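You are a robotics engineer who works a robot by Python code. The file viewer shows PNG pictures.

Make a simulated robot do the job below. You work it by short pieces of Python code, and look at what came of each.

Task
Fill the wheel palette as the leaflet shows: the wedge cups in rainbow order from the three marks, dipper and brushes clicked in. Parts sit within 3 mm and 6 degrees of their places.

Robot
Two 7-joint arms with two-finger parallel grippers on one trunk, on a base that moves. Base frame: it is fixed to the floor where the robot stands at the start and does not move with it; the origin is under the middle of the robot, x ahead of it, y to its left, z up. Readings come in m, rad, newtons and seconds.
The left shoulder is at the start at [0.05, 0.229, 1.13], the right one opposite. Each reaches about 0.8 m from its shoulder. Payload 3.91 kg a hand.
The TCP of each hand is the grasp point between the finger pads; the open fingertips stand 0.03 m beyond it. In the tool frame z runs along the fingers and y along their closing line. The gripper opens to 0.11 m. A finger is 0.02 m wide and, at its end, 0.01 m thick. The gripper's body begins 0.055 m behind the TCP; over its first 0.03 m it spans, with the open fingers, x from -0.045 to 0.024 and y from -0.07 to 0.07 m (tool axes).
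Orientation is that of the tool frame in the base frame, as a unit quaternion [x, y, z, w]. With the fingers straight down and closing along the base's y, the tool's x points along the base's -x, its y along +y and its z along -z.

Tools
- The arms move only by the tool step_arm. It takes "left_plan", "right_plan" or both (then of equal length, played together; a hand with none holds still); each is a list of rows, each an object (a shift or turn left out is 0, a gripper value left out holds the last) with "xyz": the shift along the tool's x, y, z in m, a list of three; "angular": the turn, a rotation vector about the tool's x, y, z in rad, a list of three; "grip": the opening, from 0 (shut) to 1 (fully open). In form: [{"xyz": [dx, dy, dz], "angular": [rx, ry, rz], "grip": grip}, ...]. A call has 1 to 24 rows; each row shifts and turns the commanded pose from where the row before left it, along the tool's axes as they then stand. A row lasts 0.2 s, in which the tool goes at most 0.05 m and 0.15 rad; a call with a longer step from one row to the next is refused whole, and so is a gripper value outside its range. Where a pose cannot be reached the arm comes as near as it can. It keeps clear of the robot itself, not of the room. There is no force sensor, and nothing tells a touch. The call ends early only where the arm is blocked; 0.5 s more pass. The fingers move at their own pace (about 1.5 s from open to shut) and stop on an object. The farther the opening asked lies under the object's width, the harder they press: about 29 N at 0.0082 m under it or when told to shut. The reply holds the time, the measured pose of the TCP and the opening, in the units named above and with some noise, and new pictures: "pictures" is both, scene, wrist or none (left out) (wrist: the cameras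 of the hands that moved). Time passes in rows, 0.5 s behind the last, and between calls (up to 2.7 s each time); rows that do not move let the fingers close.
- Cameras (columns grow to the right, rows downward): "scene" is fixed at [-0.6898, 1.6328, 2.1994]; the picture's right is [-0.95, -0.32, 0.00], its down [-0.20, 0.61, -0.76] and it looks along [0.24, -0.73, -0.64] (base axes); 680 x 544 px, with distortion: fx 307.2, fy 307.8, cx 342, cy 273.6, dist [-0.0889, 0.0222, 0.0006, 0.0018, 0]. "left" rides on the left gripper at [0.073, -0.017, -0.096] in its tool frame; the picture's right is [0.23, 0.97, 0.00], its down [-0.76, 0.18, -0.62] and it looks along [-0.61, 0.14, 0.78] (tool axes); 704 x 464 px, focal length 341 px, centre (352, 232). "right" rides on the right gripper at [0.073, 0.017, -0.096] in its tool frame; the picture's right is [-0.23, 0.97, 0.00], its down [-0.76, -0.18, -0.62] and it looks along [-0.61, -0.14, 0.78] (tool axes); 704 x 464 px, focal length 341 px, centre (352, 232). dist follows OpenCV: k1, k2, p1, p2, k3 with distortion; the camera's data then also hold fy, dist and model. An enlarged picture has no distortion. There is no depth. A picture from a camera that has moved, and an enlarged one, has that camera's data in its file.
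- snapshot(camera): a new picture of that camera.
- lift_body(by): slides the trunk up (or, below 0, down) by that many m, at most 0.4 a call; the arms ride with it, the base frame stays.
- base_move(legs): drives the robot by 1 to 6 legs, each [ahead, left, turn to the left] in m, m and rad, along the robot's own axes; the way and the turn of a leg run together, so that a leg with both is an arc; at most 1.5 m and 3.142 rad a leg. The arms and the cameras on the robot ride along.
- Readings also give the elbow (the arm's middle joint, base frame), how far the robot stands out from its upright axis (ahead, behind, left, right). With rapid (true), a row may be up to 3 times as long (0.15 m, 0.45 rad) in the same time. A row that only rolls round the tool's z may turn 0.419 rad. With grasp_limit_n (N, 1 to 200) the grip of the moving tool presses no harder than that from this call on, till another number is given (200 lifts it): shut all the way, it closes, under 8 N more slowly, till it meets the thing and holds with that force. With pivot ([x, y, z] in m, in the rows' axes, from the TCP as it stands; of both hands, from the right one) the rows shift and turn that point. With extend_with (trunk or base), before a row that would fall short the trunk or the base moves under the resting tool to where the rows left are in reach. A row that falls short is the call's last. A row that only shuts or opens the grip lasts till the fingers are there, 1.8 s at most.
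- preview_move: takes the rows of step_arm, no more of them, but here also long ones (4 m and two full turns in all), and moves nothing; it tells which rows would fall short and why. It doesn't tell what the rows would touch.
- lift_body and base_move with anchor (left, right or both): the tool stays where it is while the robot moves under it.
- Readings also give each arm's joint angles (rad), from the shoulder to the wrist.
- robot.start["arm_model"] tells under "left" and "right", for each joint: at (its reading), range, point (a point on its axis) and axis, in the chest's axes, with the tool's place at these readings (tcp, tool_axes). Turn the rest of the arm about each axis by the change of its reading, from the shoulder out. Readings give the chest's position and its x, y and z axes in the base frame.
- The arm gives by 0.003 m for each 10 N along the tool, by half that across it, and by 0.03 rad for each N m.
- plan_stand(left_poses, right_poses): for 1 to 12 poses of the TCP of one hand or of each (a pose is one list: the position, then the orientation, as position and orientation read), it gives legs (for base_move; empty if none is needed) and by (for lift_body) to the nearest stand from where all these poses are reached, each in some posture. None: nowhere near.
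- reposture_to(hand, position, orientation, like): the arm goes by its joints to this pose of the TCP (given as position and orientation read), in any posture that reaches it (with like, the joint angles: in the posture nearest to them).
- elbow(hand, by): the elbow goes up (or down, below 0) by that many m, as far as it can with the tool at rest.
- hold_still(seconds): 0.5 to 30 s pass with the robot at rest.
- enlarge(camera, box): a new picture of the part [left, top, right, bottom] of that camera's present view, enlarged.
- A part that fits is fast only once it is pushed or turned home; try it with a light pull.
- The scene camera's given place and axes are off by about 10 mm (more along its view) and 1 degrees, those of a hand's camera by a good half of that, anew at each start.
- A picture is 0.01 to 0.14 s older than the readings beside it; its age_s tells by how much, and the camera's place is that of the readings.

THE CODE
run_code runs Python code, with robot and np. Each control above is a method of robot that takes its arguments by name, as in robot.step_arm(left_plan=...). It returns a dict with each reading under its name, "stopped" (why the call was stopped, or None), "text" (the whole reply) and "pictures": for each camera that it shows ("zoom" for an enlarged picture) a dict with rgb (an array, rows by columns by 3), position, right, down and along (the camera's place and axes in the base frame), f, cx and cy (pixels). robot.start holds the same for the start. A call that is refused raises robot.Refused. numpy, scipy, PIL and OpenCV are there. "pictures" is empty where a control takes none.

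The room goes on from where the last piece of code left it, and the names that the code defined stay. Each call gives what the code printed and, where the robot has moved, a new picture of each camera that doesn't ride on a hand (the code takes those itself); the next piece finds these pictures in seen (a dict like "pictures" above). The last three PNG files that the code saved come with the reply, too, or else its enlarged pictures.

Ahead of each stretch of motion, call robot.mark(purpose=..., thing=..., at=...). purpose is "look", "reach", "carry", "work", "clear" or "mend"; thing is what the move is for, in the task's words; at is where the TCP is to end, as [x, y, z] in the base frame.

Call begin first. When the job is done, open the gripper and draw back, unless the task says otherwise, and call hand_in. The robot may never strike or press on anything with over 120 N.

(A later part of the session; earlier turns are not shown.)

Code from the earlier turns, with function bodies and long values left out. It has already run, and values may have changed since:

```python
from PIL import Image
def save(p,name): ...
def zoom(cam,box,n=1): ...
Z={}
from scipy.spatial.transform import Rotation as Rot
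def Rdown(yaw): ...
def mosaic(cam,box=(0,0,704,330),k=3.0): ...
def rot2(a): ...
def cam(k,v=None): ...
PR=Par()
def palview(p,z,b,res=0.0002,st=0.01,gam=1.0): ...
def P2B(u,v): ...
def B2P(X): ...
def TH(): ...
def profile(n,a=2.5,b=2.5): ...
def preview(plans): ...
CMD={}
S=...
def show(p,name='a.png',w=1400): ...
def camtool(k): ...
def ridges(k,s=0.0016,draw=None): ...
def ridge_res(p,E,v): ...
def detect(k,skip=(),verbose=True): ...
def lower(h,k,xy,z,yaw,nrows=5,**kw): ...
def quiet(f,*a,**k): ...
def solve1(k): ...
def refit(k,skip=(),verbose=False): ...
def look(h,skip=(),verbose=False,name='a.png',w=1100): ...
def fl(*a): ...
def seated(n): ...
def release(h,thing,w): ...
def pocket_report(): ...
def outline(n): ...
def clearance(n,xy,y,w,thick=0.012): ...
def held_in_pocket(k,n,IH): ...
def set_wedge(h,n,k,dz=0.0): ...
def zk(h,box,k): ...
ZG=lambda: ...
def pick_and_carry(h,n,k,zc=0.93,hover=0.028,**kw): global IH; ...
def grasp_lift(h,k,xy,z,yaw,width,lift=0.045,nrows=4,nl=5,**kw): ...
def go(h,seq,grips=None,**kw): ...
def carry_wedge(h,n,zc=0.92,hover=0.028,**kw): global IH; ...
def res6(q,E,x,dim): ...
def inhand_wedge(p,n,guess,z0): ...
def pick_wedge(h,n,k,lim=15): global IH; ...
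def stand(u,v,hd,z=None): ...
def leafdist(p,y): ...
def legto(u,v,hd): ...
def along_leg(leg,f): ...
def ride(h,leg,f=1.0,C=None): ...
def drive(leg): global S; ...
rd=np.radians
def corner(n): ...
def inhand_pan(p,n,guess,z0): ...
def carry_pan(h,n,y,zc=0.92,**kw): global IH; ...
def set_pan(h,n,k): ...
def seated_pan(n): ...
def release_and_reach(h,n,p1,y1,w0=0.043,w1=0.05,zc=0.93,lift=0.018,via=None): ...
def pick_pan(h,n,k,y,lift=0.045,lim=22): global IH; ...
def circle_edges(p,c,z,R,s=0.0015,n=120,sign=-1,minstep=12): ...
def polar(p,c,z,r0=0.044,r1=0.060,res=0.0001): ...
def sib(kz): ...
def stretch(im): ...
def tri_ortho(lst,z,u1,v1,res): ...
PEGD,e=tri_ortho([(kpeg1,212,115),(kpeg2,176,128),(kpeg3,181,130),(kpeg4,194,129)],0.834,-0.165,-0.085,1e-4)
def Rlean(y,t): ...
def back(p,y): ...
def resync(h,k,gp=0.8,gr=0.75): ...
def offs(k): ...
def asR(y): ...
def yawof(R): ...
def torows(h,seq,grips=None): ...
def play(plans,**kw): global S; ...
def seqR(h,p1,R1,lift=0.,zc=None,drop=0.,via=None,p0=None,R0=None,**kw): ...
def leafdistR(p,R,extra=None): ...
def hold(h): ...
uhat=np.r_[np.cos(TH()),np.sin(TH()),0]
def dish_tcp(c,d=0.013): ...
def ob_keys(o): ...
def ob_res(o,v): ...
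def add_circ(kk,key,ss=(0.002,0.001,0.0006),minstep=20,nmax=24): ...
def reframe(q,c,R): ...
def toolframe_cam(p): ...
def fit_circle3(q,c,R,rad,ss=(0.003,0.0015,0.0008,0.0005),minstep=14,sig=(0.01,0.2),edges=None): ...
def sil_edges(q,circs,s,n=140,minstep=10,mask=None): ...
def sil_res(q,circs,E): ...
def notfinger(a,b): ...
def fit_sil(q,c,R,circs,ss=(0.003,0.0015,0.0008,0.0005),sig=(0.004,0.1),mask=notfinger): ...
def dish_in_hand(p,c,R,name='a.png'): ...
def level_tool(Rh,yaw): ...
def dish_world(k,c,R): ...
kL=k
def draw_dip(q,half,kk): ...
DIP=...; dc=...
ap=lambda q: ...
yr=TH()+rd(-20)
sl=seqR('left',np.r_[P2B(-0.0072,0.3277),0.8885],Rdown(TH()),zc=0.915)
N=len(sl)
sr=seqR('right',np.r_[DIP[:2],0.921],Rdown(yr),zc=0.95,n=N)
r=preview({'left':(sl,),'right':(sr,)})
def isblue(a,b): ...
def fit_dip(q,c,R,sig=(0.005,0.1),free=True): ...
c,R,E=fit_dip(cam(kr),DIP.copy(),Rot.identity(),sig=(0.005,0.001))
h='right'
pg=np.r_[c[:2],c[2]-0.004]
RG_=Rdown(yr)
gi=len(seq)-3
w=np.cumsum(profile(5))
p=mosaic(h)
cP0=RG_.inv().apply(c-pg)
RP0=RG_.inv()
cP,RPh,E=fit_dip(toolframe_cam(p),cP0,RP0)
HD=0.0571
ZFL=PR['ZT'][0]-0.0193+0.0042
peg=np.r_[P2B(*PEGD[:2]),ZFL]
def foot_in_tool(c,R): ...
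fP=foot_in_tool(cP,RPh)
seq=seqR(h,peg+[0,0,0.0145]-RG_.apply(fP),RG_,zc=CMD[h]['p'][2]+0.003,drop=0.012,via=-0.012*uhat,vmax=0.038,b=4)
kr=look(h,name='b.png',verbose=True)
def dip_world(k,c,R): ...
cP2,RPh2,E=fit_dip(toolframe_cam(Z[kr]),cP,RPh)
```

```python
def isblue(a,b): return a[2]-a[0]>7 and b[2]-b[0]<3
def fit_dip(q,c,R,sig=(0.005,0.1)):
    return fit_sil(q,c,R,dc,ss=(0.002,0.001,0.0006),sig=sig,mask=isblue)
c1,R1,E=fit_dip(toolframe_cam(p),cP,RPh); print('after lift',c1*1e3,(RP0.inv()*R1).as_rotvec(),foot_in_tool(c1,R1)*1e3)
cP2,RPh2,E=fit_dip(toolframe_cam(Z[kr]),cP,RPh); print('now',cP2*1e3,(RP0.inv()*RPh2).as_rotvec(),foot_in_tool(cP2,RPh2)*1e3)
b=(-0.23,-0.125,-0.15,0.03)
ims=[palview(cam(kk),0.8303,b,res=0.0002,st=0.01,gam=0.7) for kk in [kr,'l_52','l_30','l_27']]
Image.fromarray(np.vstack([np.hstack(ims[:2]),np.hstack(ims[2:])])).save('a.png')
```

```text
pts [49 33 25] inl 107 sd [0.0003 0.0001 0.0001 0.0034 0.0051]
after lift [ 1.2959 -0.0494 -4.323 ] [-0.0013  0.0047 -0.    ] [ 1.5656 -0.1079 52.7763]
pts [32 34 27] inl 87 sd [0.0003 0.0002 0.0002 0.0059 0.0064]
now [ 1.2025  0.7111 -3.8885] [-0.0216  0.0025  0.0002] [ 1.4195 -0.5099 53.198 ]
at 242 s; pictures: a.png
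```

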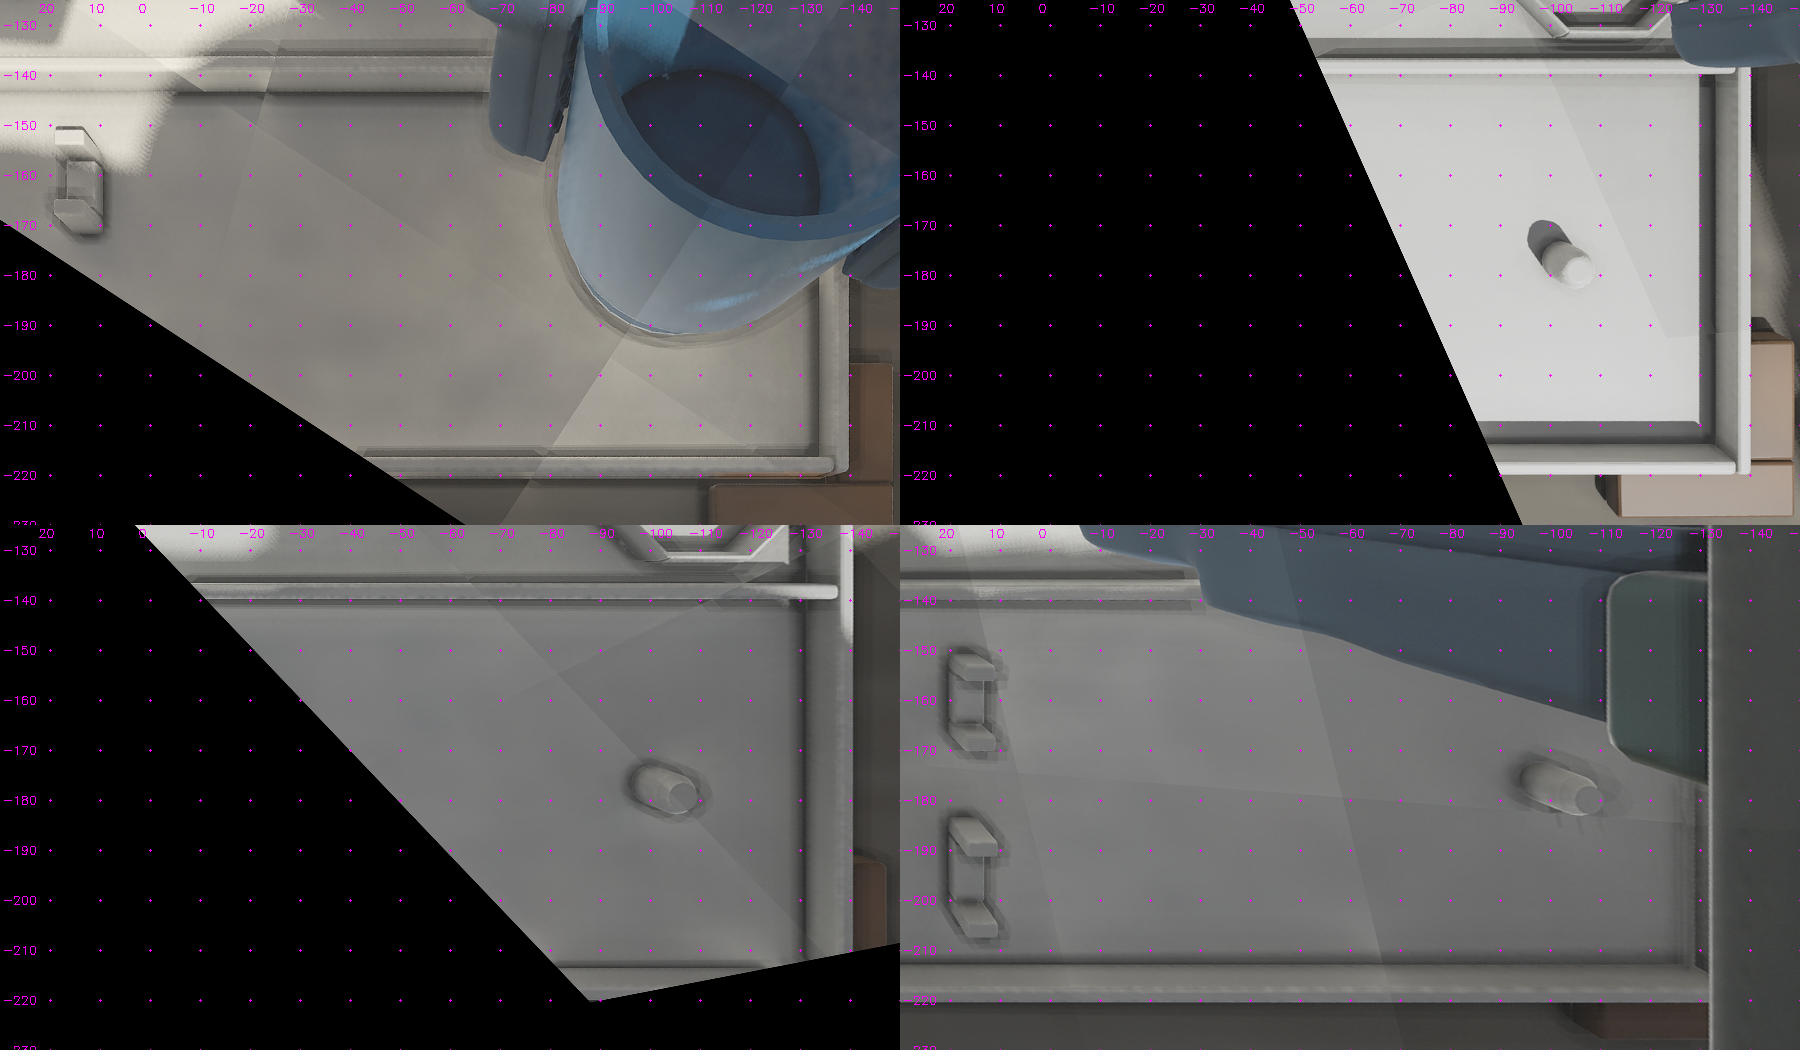

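```python
cP,RPh=c1.copy(),R1; fP=np.array([0.0015,-0.0002,0.0529])
PEGR=PEGD[:2]+[0.0004,0.0003]; peg=np.r_[P2B(*PEGR),ZFL]
resync(h,kr,gp=0.85,gr=0.7)
RG_=Rdown(CMD[h]['y']); p1=peg+[0,0,0.0108]-RG_.apply(fP); p0=CMD[h]['p']
go(h,[(p0+(p1-p0)*f,RG_) for f in (0.45,0.85,1.0)])
kr=look(h,name=None)
def dip_world(k,c,R):
    t,Rt=camtool(k); F=t+Rt.apply(foot_in_tool(c,R)); n=(Rt*R).apply([0,0,1])
    print('foot - peg mm',((B2P(F)-PEGR)*1e3).round(2),'above floor %.2f'%((F[2]-ZFL)*1e3),'tilt deg',np.degrees(rot2(TH()).T@n[:2]).round(2)); return F,n
cP2,RPh2,E=fit_dip(toolframe_cam(Z[kr]),cP,RPh,sig=(0.002,0.02)); print('now',cP2*1e3,(RP0.inv()*RPh2).as_rotvec(),foot_in_tool(cP2,RPh2)*1e3)
dip_world(kr,cP2,RPh2); dip_world(kr,cP,RPh)
Image.fromarray(palview(cam(kr),0.8303,b,res=0.0002,st=0.01,gam=0.7)).save('a.png')
```

```text
resync [2.  2.6 0.1] [ 0.0016 -0.0003 -0.0041]
rows 3
every row is in reach
right pal-frame [-0.1735 -0.1046] z 0.8884 psi -20.2 err mm [2.8 1.2 0.7] rot [ 0.004  0.    -0.002] w 0.05 q [1.262, 0.429, -1.468, 2.152, -1.824, 1.698, -1.265] elb [0.7583, -0.1402, 1.0441] chest z 1.1314
r_66 violet(8) 0.1 -0.4 -0.0d; rv(8) 0.0 -0.5 0.0d
ridges 2
rms 0.94 bad [('l_45', 'ridge', 2.5), ('l_60', 'ridge', 2.9), ('l_61', 'ridge', 2.9)]
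noise [ 0.0004  0.0001 -0.0002 -0.0005  0.0007  0.0013] tool-cmd mm [1.4 0.7 1.2] rot [ 0.0028 -0.0005 -0.0012]
pts [20 34 27] inl 81 sd [0.0003 0.0003 0.0002 0.0083 0.0057]
now [ 1.3736 -0.9962 -4.0218] [ 0.0231  0.0029 -0.0001] [ 1.4602  0.3285 53.0628]
foot - peg mm [1.9  0.67] above floor 11.80 tilt deg [-0.47 -1.41]
foot - peg mm [1.65 0.3 ] above floor 12.09 tilt deg [ 0.18 -0.18]
at 243 s; pictures: scene, a.png
```

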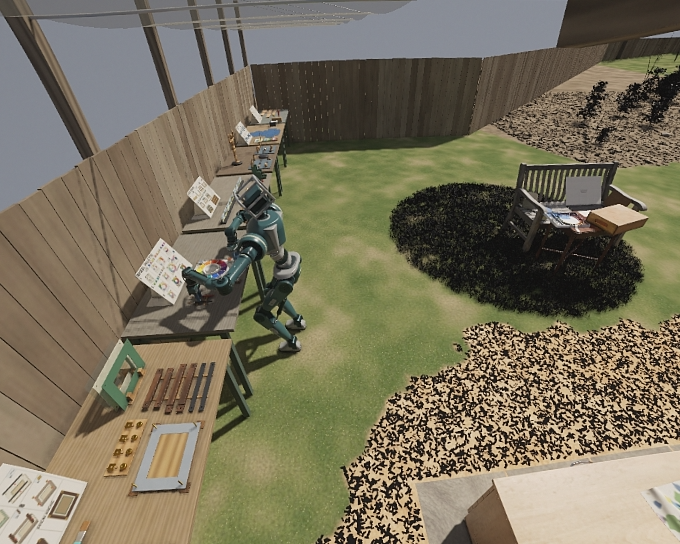

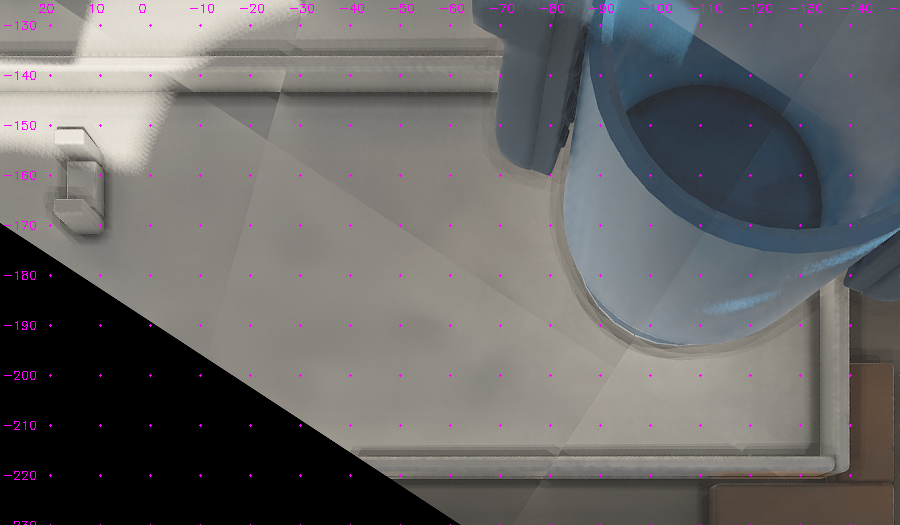

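```python
p0,R0=hold(h); d=np.r_[rot2(TH())@[-0.0016,-0.0004],0]
go(h,[(p0+d*f+[0,0,-z],R0) for f,z in [(0.7,0.0005),(1,0.0015),(1,0.003),(1,0.005),(1,0.0068),(1,0.0075)]])
kr=look(h,name=None)
cP2,RPh2,E=fit_dip(toolframe_cam(Z[kr]),cP,RPh,sig=(0.002,0.02)); print('now',cP2*1e3,(RP0.inv()*RPh2).as_rotvec(),foot_in_tool(cP2,RPh2)*1e3)
dip_world(kr,cP2,RPh2); dip_world(kr,cP,RPh)
Image.fromarray(draw_dip(reframe(toolframe_cam(Z[kr]),cP,RPh),330,1.2)).save('a.png')
```

```text
rows 6
every row is in reach
right pal-frame [-0.176  -0.1058] z 0.8826 psi -20.2 err mm [2.3 0.1 2.4] rot [ 0.004  0.002 -0.002] w 0.05 q [1.251, 0.435, -1.478, 2.152, -1.84, 1.688, -1.271] elb [0.7572, -0.1416, 1.0433] chest z 1.1314
r_67 violet(8) -2.1 -0.7 0.0d; rv(6) -2.1 -0.5 0.0d
ridges 1
rms 0.94 bad [('l_45', 'ridge', 2.5), ('l_60', 'ridge', 2.9), ('l_61', 'ridge', 2.9)]
noise [ 0.0001  0.0012 -0.      0.      0.0003 -0.0005] tool-cmd mm [1.9 0.6 1.5] rot [ 0.0039  0.0004 -0.0007]
pts [25 32 30] inl 85 sd [0.0003 0.0002 0.0002 0.0047 0.0056]
now [ 0.6662  0.1167 -3.8732] [-0.0067  0.0195 -0.    ] [ 1.7975 -0.2001 53.2147]
foot - peg mm [ 0.12 -0.32] above floor 4.50 tilt deg [ 1.11 -0.31]
foot - peg mm [ 0.37 -0.32] above floor 4.94 tilt deg [ 0.21 -0.25]
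at 245 s; pictures: scene, a.png
```

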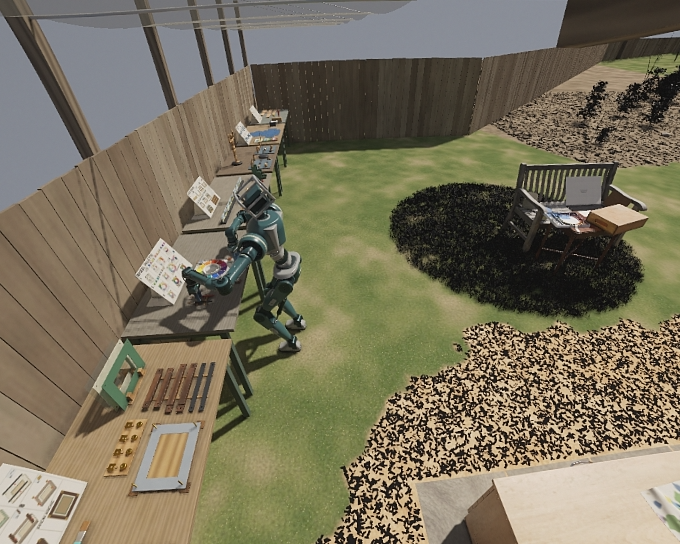

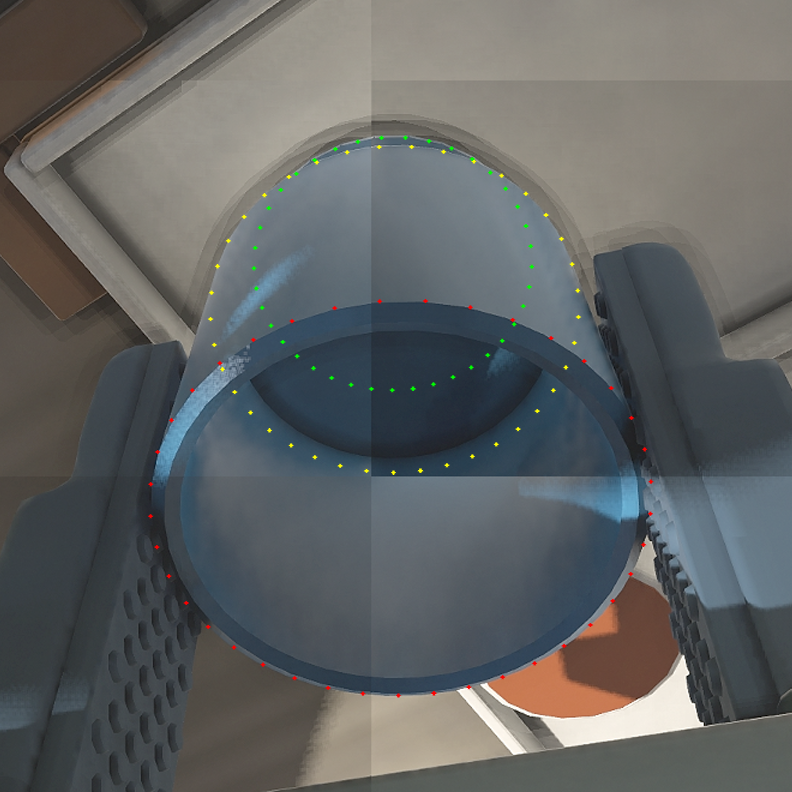

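```python
p0,R0=hold(h)
robot.mark(purpose='work',thing='dipper',at=fl(p0+[0,0,-0.005]))
go(h,[(p0+[0,0,-z],R0) for z in (0.0015,0.0035,0.005,0.0056)])
def dipcheck():
    global kr
    kr=look(h,name=None)
    c2,R2,E=fit_dip(toolframe_cam(Z[kr]),cP,RPh,sig=(0.002,0.006)); print('in hand',c2*1e3,(RP0.inv()*R2).as_rotvec(),foot_in_tool(c2,R2)*1e3)
    dip_world(kr,c2,R2); dip_world(kr,cP,RPh)
dipcheck()
```

```text
rows 4
every row is in reach
right pal-frame [-0.1764 -0.1081] z 0.8760 psi -20.2 err mm [ 2.8 -2.2  1.4] rot [ 0.004 -0.002 -0.002] w 0.05 q [1.241, 0.435, -1.492, 2.15, -1.859, 1.679, -1.271] elb [0.7577, -0.1418, 1.0389] chest z 1.1314
r_68 violet(8) 0.3 -2.9 -0.0d; rv(6) 0.3 -2.9 -0.1d
ridges 2
rms 0.94 bad [('l_45', 'ridge', 2.5), ('l_60', 'ridge', 2.9), ('l_61', 'ridge', 2.9)]
noise [ 0.0019 -0.0002 -0.0005 -0.0012 -0.0016  0.0011] tool-cmd mm [1.3 0.4 1.1] rot [ 0.0044 -0.0015 -0.0002]
pts [30 33 18] inl 80 sd [0.0003 0.0001 0.0002 0.0035 0.005 ]
in hand [ 1.3478 -1.394  -3.9504] [ 0.0327  0.0021 -0.0001] [ 1.3585  0.4762 53.1189]
foot - peg mm [0.29 0.19] above floor -1.47 tilt deg [-0.82 -1.96]
foot - peg mm [-0.11 -0.29] above floor -1.13 tilt deg [ 0.09 -0.24]
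at 246 s; pictures: scene, 1357_zoom.png, 1358_zoom.png, 1359_zoom.png
```

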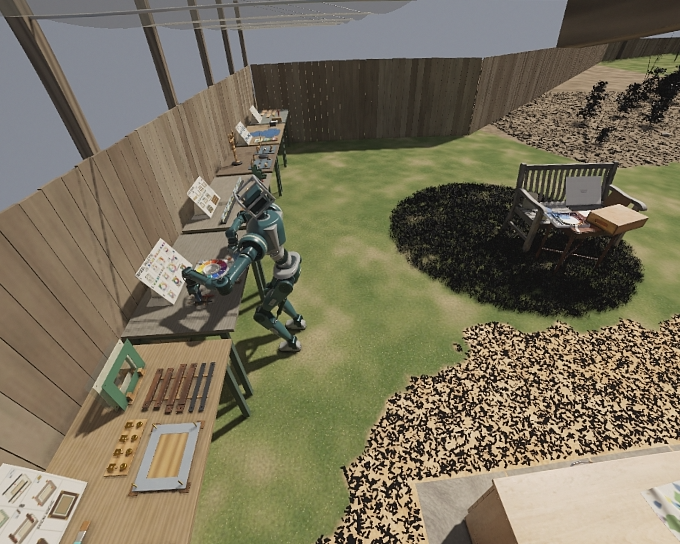

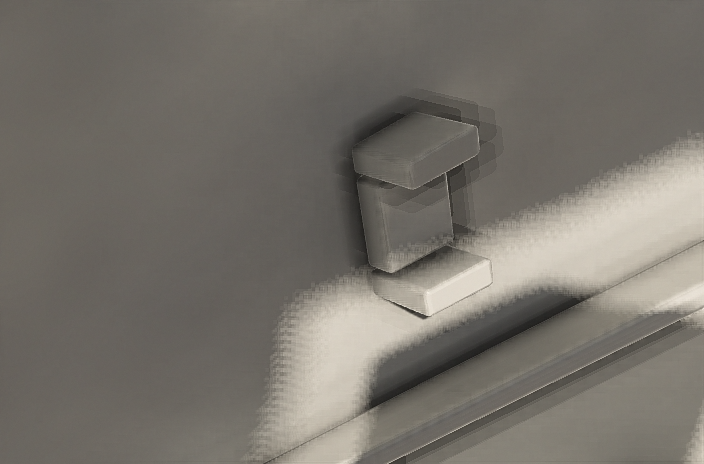

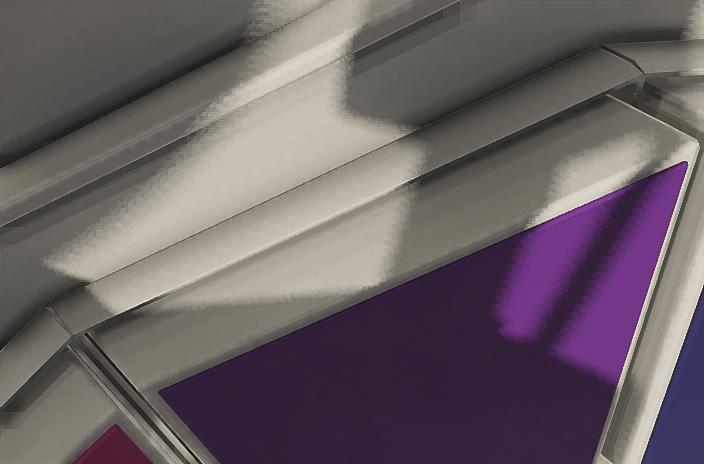

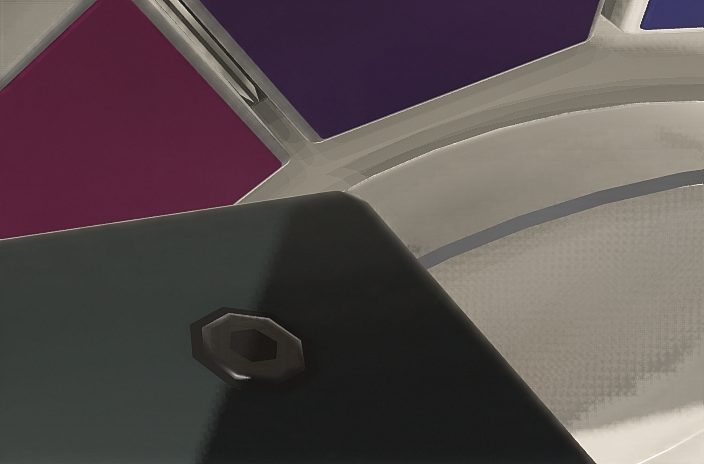

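```python
import inspect
h='right'
dipcheck()
print(CMD[h]['p'], B2P(CMD[h]['p']))
p=Z[kr]
from PIL import Image
Image.fromarray(p['rgb']).save('a.png')
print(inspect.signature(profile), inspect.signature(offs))
print(B2P(camtool(kr)[0]),camtool(kr)[0][2], PEGR, ZFL)
```

```text
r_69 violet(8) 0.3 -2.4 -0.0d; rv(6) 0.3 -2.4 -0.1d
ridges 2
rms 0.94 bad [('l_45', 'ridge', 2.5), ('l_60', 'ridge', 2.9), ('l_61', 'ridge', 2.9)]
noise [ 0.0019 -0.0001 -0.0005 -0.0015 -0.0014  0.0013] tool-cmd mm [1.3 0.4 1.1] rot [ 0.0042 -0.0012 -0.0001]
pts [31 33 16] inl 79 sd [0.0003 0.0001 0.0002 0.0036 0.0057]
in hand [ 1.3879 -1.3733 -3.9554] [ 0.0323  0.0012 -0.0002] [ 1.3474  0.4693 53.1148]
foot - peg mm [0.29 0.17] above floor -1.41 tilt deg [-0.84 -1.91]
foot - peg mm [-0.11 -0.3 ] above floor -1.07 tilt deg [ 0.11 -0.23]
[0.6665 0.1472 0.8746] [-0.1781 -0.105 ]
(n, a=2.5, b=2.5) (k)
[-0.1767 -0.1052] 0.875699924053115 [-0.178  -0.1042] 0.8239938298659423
at 246 s; pictures: none, as the robot has not moved
```

View a.png

```text
The path a.png is not an absolute path, it should start with `/`. Maybe you meant /a.png?
```

```python
import os
print(os.getcwd())
show(Z[kr],'a.png') if False else None
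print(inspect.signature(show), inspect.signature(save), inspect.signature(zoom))
im=Image.fromarray(Z[kr]['rgb']).resize((1408,928),Image.LANCZOS); im.save('b.png')
```

```text
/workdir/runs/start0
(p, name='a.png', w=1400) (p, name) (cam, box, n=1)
at 246 s; pictures: b.png
```

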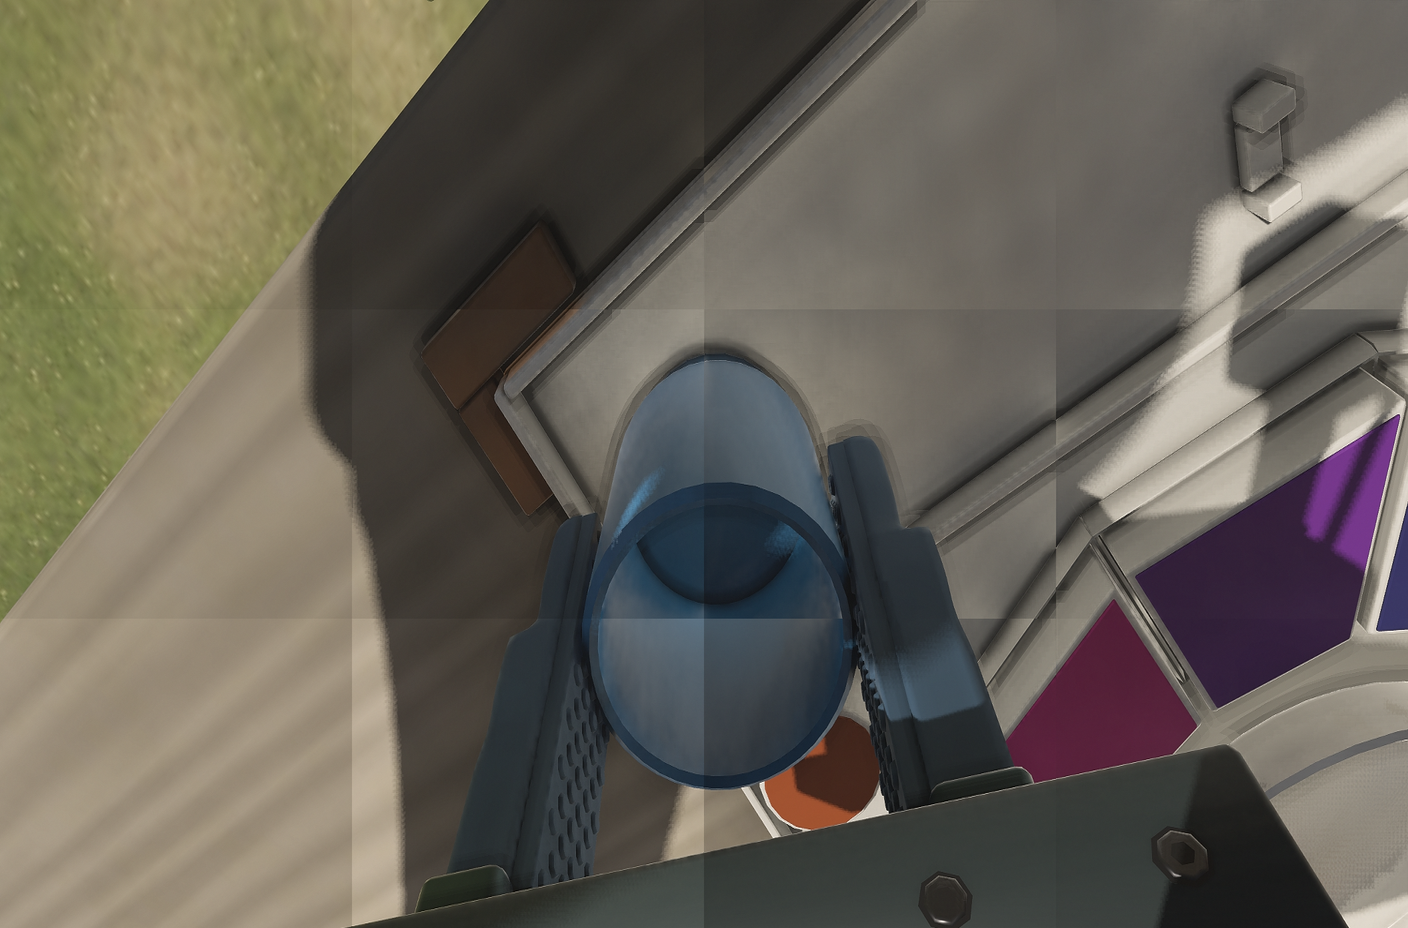

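```python
h='right'
p0=CMD[h]['p'].copy(); y0=CMD[h]['y']
robot.mark(purpose='work',thing='dipper',at=fl(p0[0],p0[1],p0[2]-0.002))
seq=[(p0+[0,0,-d],y0) for d in (0.002,0.0045,0.0065)]
play({h:(seq,)})
print(S['right_position'],S['right_grip_width'],S['stopped'])
dipcheck()
```

```text
right pal-frame [-0.1763 -0.1081] z 0.8759 psi -20.2 err mm [ 2.9 -2.2  7.8] rot [ 0.004 -0.002 -0.002] w 0.05 q [1.239, 0.436, -1.492, 2.15, -1.861, 1.677, -1.272] elb [0.7535, -0.1407, 1.0406] chest z 1.131
[0.6694, 0.145, 0.8759] 0.05 None
r_70 violet(8) 0.4 -2.4 -0.0d; rv(6) 0.4 -2.4 -0.1d
ridges 1
rms 0.93 bad [('l_45', 'ridge', 2.5), ('l_60', 'ridge', 2.9), ('l_61', 'ridge', 2.9)]
noise [ 0.0016 -0.0003 -0.0005 -0.0012 -0.0014  0.0009] tool-cmd mm [1.1 0.3 7.6] rot [ 0.0053 -0.0026  0.0001]
pts [32 33 17] inl 81 sd [0.0002 0.0001 0.0001 0.0034 0.0046]
in hand [ 1.3982 -1.385  -4.0366] [ 0.0329  0.0029 -0.0001] [ 1.4511  0.5016 53.0322]
foot - peg mm [0.1  0.29] above floor -1.37 tilt deg [-0.86 -2.02]
foot - peg mm [-0.21 -0.25] above floor -1.12 tilt deg [ 0.02 -0.26]
at 247 s; pictures: scene, 1385_zoom.png, 1386_zoom.png, 1387_zoom.png
```

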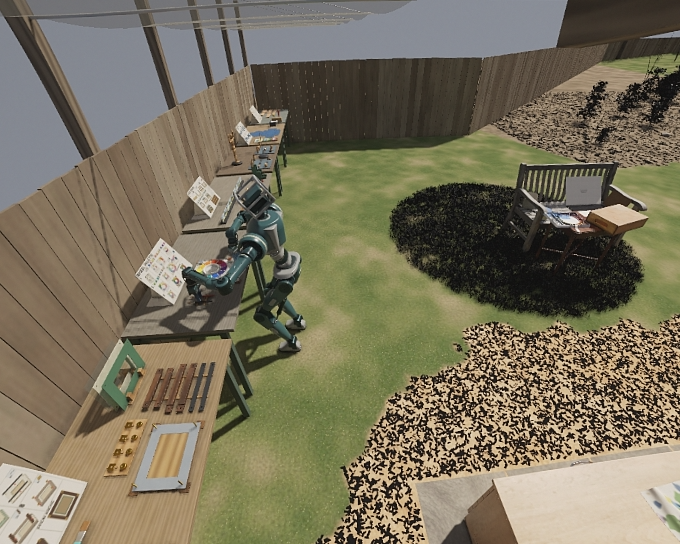

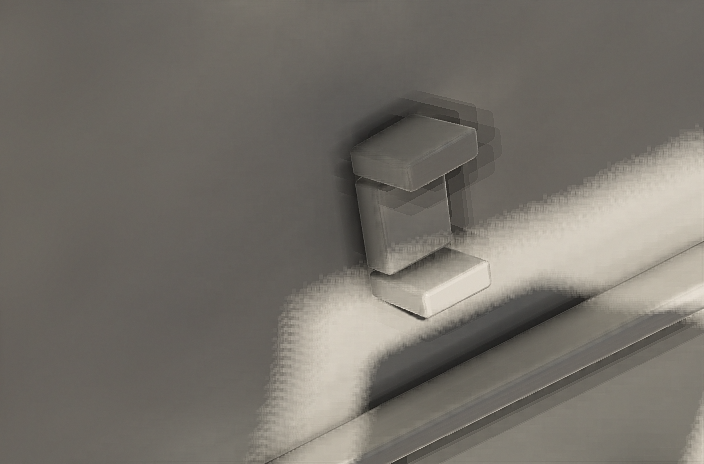

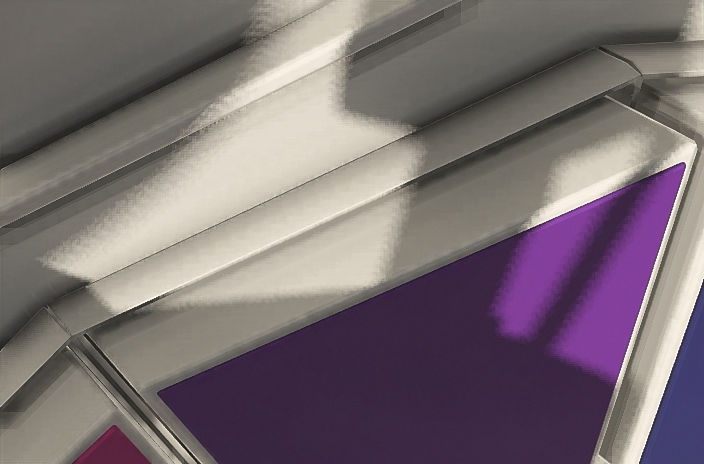

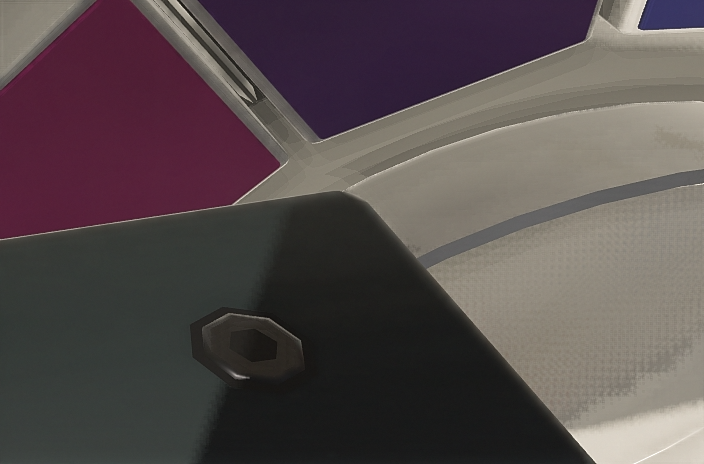

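```python
p0=CMD[h]['p'].copy(); y0=CMD[h]['y']
robot.mark(purpose='work',thing='dipper',at=fl(p0[0],p0[1],0.8782))
seq=[(np.r_[p0[:2],z],y0) for z in (0.8725,0.8762,0.8782)]
play({h:(seq,)})
dipcheck()
print(camtool(kr)[0][2])
Image.fromarray(Z[kr]['rgb']).resize((1056,696),Image.LANCZOS).save('b.png')
```

```text
right pal-frame [-0.1763 -0.1081] z 0.8760 psi -20.2 err mm [ 2.9 -2.2 -2.2] rot [ 0.006 -0.002 -0.   ] w 0.05 q [1.243, 0.436, -1.491, 2.155, -1.859, 1.677, -1.271] elb [0.7535, -0.1407, 1.0406] chest z 1.1311
r_71 violet(8) 0.0 1.9 -0.1d; rv(6) 0.0 1.8 -0.2d
ridges 1
rms 0.93 bad [('l_45', 'ridge', 2.5), ('l_60', 'ridge', 2.9), ('l_61', 'ridge', 2.9)]
noise [-0.0009  0.0003  0.0006  0.      0.0014  0.0007] tool-cmd mm [ 0.7  0.5 -2.2] rot [ 0.0039 -0.0031 -0.0018]
pts [31 33 16] inl 79 sd [0.0002 0.0001 0.0001 0.0039 0.0045]
in hand [ 1.4055 -1.3719 -4.0442] [ 0.0317  0.0034 -0.0001] [ 1.4943  0.4464 53.0268]
foot - peg mm [-0.23  0.49] above floor -1.02 tilt deg [-0.8  -1.88]
foot - peg mm [-0.49 -0.  ] above floor -0.78 tilt deg [ 0.02 -0.18]
0.8759990837725039
at 247 s; pictures: scene, b.png
```

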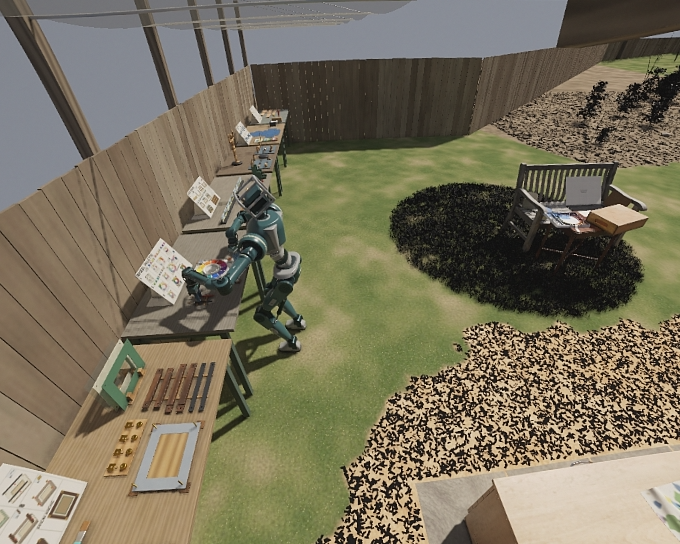

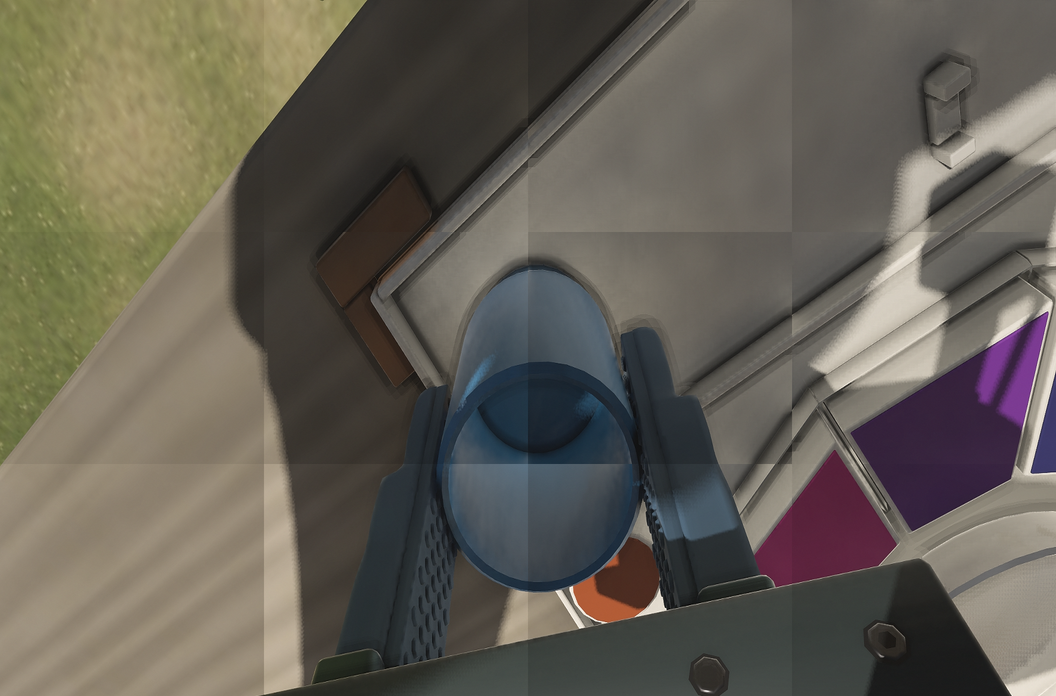

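```python
for k in Z:
    if isinstance(k,str) and k.startswith('r_') and 'CMD' in Z[k] and 'S' in Z[k]:
        try:
            C=Z[k]['CMD']
            if 'p' not in C: C=C['right']
            print(k, 'synced' if Z[k].get('synced') else '', 'z %.4f'%Z[k]['S']['right_position'][2], 'err %.1f'%((Z[k]['S']['right_position'][2]-C['p'][2])*1e3), 'w',Z[k]['S']['right_grip_width'])
        except Exception as e: print(k,e)
import cv2
def flow(k1,k2,box):
    a=cv2.cvtColor(Z[k1]['rgb'],cv2.COLOR_RGB2GRAY).astype(np.float32); b=cv2.cvtColor(Z[k2]['rgb'],cv2.COLOR_RGB2GRAY).astype(np.float32)
    s=a.shape[1]/704; l,t,r,bo=[int(x*s) for x in box]
    A=a[t:bo,l:r]; B=b[t:bo,l:r]; w=cv2.createHanningWindow(A.shape[::-1],cv2.CV_32F)
    (dx,dy),_=cv2.phaseCorrelate(A,B,w); return round(dx/s,2),round(dy/s,2)
for k1,k2 in (('r_68','r_69'),('r_69','r_70'),('r_70','r_71')):
    print(k1,k2,flow(k1,k2,(560,10,700,150)),flow(k1,k2,(540,180,700,300)),flow(k1,k2,(190,100,300,260)),flow(k1,k2,(10,170,160,300)))
```

```text
r_62 synced z 1.0497 err 0.3 w 0.1101
r_63 synced z 0.9214 err 0.9 w 0.0679
r_65 synced z 0.8918 err 0.3 w 0.05
r_66  z 0.8884 err 0.7 w 0.05
r_67  z 0.8826 err 2.4 w 0.05
r_68  z 0.8760 err 1.4 w 0.05
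r_69  z 0.8760 err 1.4 w 0.05
r_70  z 0.8759 err 7.8 w 0.05
r_71  z 0.8760 err -2.2 w 0.05
r_68 r_69 (0.0, 0.0) (-0.0, 0.0) (0.0, -0.0) (0.01, -0.01)
r_69 r_70 (-0.32, 0.32) (-0.36, 0.03) (0.03, 0.26) (-0.04, 0.29)
r_70 r_71 (-0.27, 0.11) (-0.38, -0.05) (-0.17, -0.07) (-0.63, -0.03)
at 247 s; pictures: none, as the robot has not moved
```

```python
p0=CMD[h]['p'].copy(); y0=CMD[h]['y']
robot.mark(purpose='work',thing='dipper',at=fl(p0[0],p0[1],0.880))
seq=[(np.r_[p0[:2],z],y0) for z in (0.8800,)]
play({h:(seq,)})
dipcheck()
print(camtool(kr)[0][2], kr)
k1,k2='r_71',kr
print(k1,k2,flow(k1,k2,(560,10,700,150)),flow(k1,k2,(540,180,700,300)),flow(k1,k2,(190,100,300,260)),flow(k1,k2,(10,170,160,300)))
Image.fromarray(Z[kr]['rgb']).resize((1056,696),Image.LANCZOS).save('b.png')
```

```text
right pal-frame [-0.1748 -0.1072] z 0.8811 psi -20.2 err mm [ 3.9 -0.8  1.1] rot [ 0.004  0.002 -0.002] w 0.05 q [1.25, 0.435, -1.482, 2.152, -1.841, 1.684, -1.272] elb [0.7551, -0.1373, 1.0419] chest z 1.1316
r_72 violet(8) -1.2 -0.6 -0.0d; rv(6) -1.1 -0.7 -0.0d
ridges 2
rms 0.93 bad [('l_45', 'ridge', 2.5), ('l_60', 'ridge', 2.9), ('l_61', 'ridge', 2.9)]
noise [ 0.0009  0.0008  0.0006 -0.0002  0.0004  0.0003] tool-cmd mm [1.5 0.3 0.5] rot [ 0.0047  0.0009 -0.0016]
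pts [26 33 27] inl 83 sd [0.0003 0.0002 0.0002 0.0056 0.0057]
in hand [ 0.7979  0.3707 -3.8944] [-0.0145  0.0175  0.    ] [ 1.8412 -0.3953 53.191 ]
foot - peg mm [-0.39 -0.56] above floor 3.33 tilt deg [1.19 0.09]
foot - peg mm [-0.03 -0.39] above floor 3.74 tilt deg [ 0.21 -0.31]
0.880512791933182 r_72
r_71 r_72 (-6.11, -4.29) (-3.75, -5.94) (2.16, -5.01) (1.99, -0.25)
at 248 s; pictures: scene, b.png
```

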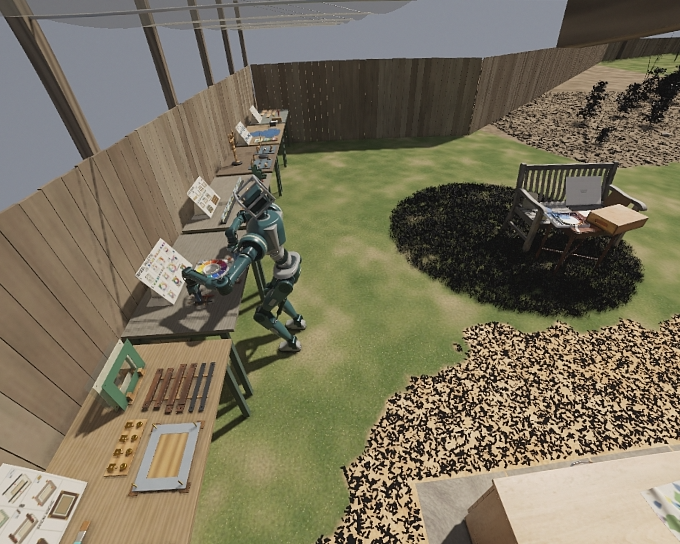

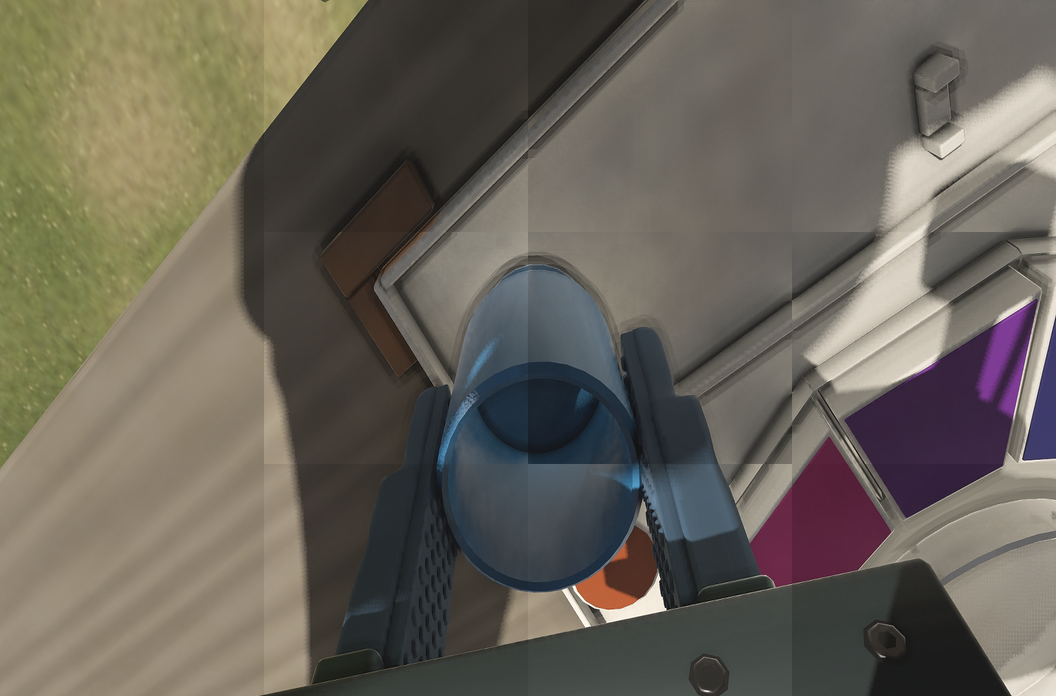

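```python
p0=CMD[h]['p'].copy(); y0=CMD[h]['y']
robot.mark(purpose='mend',thing='dipper',at=fl(p0[0],p0[1],0.876))
seq=[(np.r_[p0[:2],z],y0) for z in (0.8772,0.8738,0.8705,0.8681)]
play({h:(seq,)})
dipcheck()
print(camtool(kr)[0][2], kr)
k1,k2='r_70',kr
print(k1,k2,flow(k1,k2,(560,10,700,150)),flow(k1,k2,(540,180,700,300)),flow(k1,k2,(190,100,300,260)),flow(k1,k2,(10,170,160,300)))
Image.fromarray(Z[kr]['rgb']).resize((1056,696),Image.LANCZOS).save('b.png')
```

```text
right pal-frame [-0.1745 -0.1066] z 0.8757 psi -20.2 err mm [ 3.9 -0.1  7.6] rot [ 0.006 -0.006 -0.002] w 0.05 q [1.241, 0.438, -1.494, 2.15, -1.862, 1.676, -1.274] elb [0.7527, -0.1408, 1.0435] chest z 1.1317
r_73 violet(8) 1.3 -1.3 0.1d; rv(6) 1.4 -1.1 0.1d
ridges 1
rms 0.93 bad [('l_45', 'ridge', 2.5), ('l_60', 'ridge', 2.9), ('l_61', 'ridge', 2.9)]
noise [ 0.0003 -0.0008 -0.0011 -0.0017 -0.0014 -0.0005] tool-cmd mm [1.7 0.3 7.5] rot [ 0.0061 -0.0039 -0.0002]
pts [25 34 15] inl 74 sd [0.0002 0.0003 0.0002 0.0068 0.0042]
in hand [ 1.4691  0.1852 -4.2296] [-0.0078  0.0037 -0.    ] [ 1.7044 -0.2459 52.8683]
foot - peg mm [ 0.17 -0.55] above floor -1.28 tilt deg [0.03 0.09]
foot - peg mm [ 0.35 -0.47] above floor -1.19 tilt deg [-0.07 -0.27]
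0.8755857147593737 r_73
r_70 r_73 (0.52, -1.51) (0.14, -1.0) (-0.6, -0.92) (-1.01, -0.28)
at 249 s; pictures: scene, b.png
```

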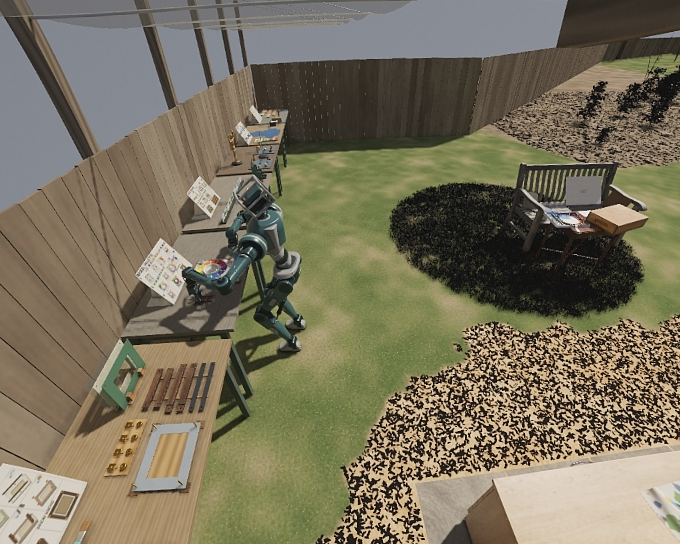

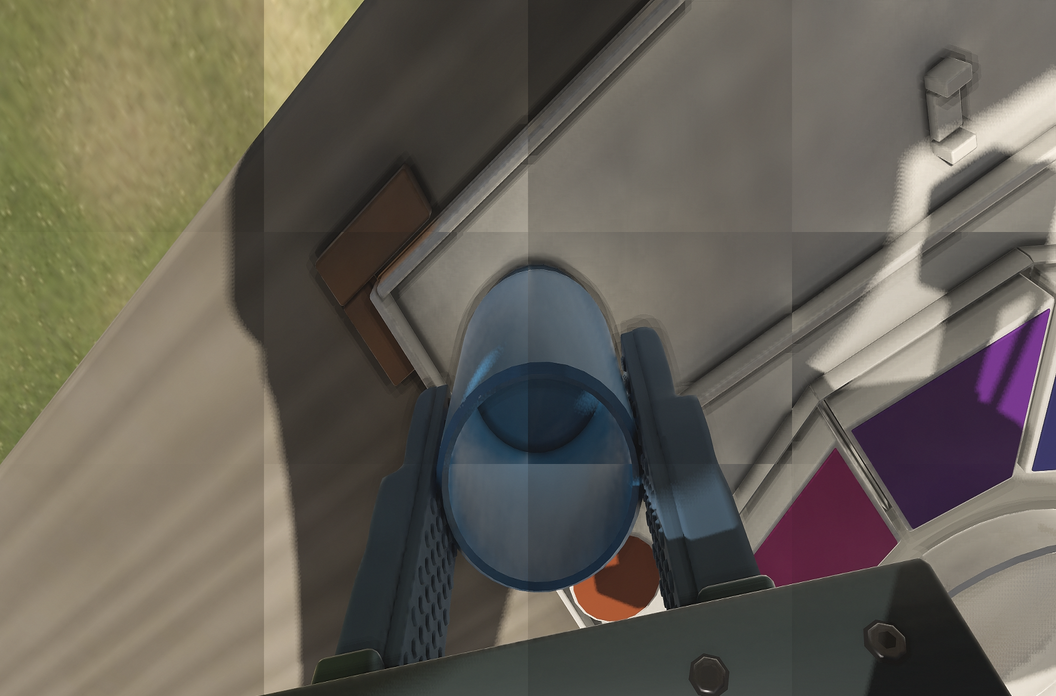

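```python
p0=CMD[h]['p'].copy(); y0=CMD[h]['y']
robot.mark(purpose='work',thing='dipper',at=fl(p0[0],p0[1],0.876))
seq=[(np.r_[p0[:2],z],y0) for z in (0.8722,0.8755,0.8772)]
play({h:(seq,)})
dipcheck()
print(camtool(kr)[0][2], kr)
k1,k2='r_73',kr
print(k1,k2,flow(k1,k2,(560,10,700,150)),flow(k1,k2,(540,180,700,300)),flow(k1,k2,(190,100,300,260)),flow(k1,k2,(10,170,160,300)))
Image.fromarray(Z[kr]['rgb']).resize((1056,696),Image.LANCZOS).save('b.png')
```

```text
right pal-frame [-0.1755 -0.1062] z 0.8779 psi -20.2 err mm [ 2.9 -0.1  0.7] rot [ 0.004 -0.002 -0.   ] w 0.05 q [1.244, 0.436, -1.489, 2.15, -1.852, 1.681, -1.271] elb [0.7541, -0.1413, 1.0403] chest z 1.1314
r_74 violet(8) -1.2 -0.9 0.0d; rv(6) -1.2 -0.6 0.1d; sienna(36) -1.6 0.0
ridges 1
rms 0.92 bad [('l_45', 'ridge', 2.5), ('l_60', 'ridge', 2.9), ('l_61', 'ridge', 2.9)]
noise [-0.0002  0.0008 -0.0011  0.0002  0.0007 -0.    ] tool-cmd mm [1.7 0.3 0.3] rot [ 0.003  -0.0003 -0.001 ]
pts [25 34 17] inl 76 sd [0.0002 0.0002 0.0002 0.0059 0.0048]
in hand [ 1.4647  0.3033 -4.3956] [-0.011   0.0068  0.    ] [ 1.8918 -0.3031 52.6996]
foot - peg mm [-0.24 -0.65] above floor 0.78 tilt deg [0.53 0.27]
foot - peg mm [ 0.13 -0.58] above floor 0.70 tilt deg [ 0.19 -0.19]
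0.8774744874566159 r_74
r_73 r_74 (-2.36, -1.11) (-1.11, -1.47) (0.81, -1.65) (2.41, -1.9)
at 250 s; pictures: scene, b.png
```

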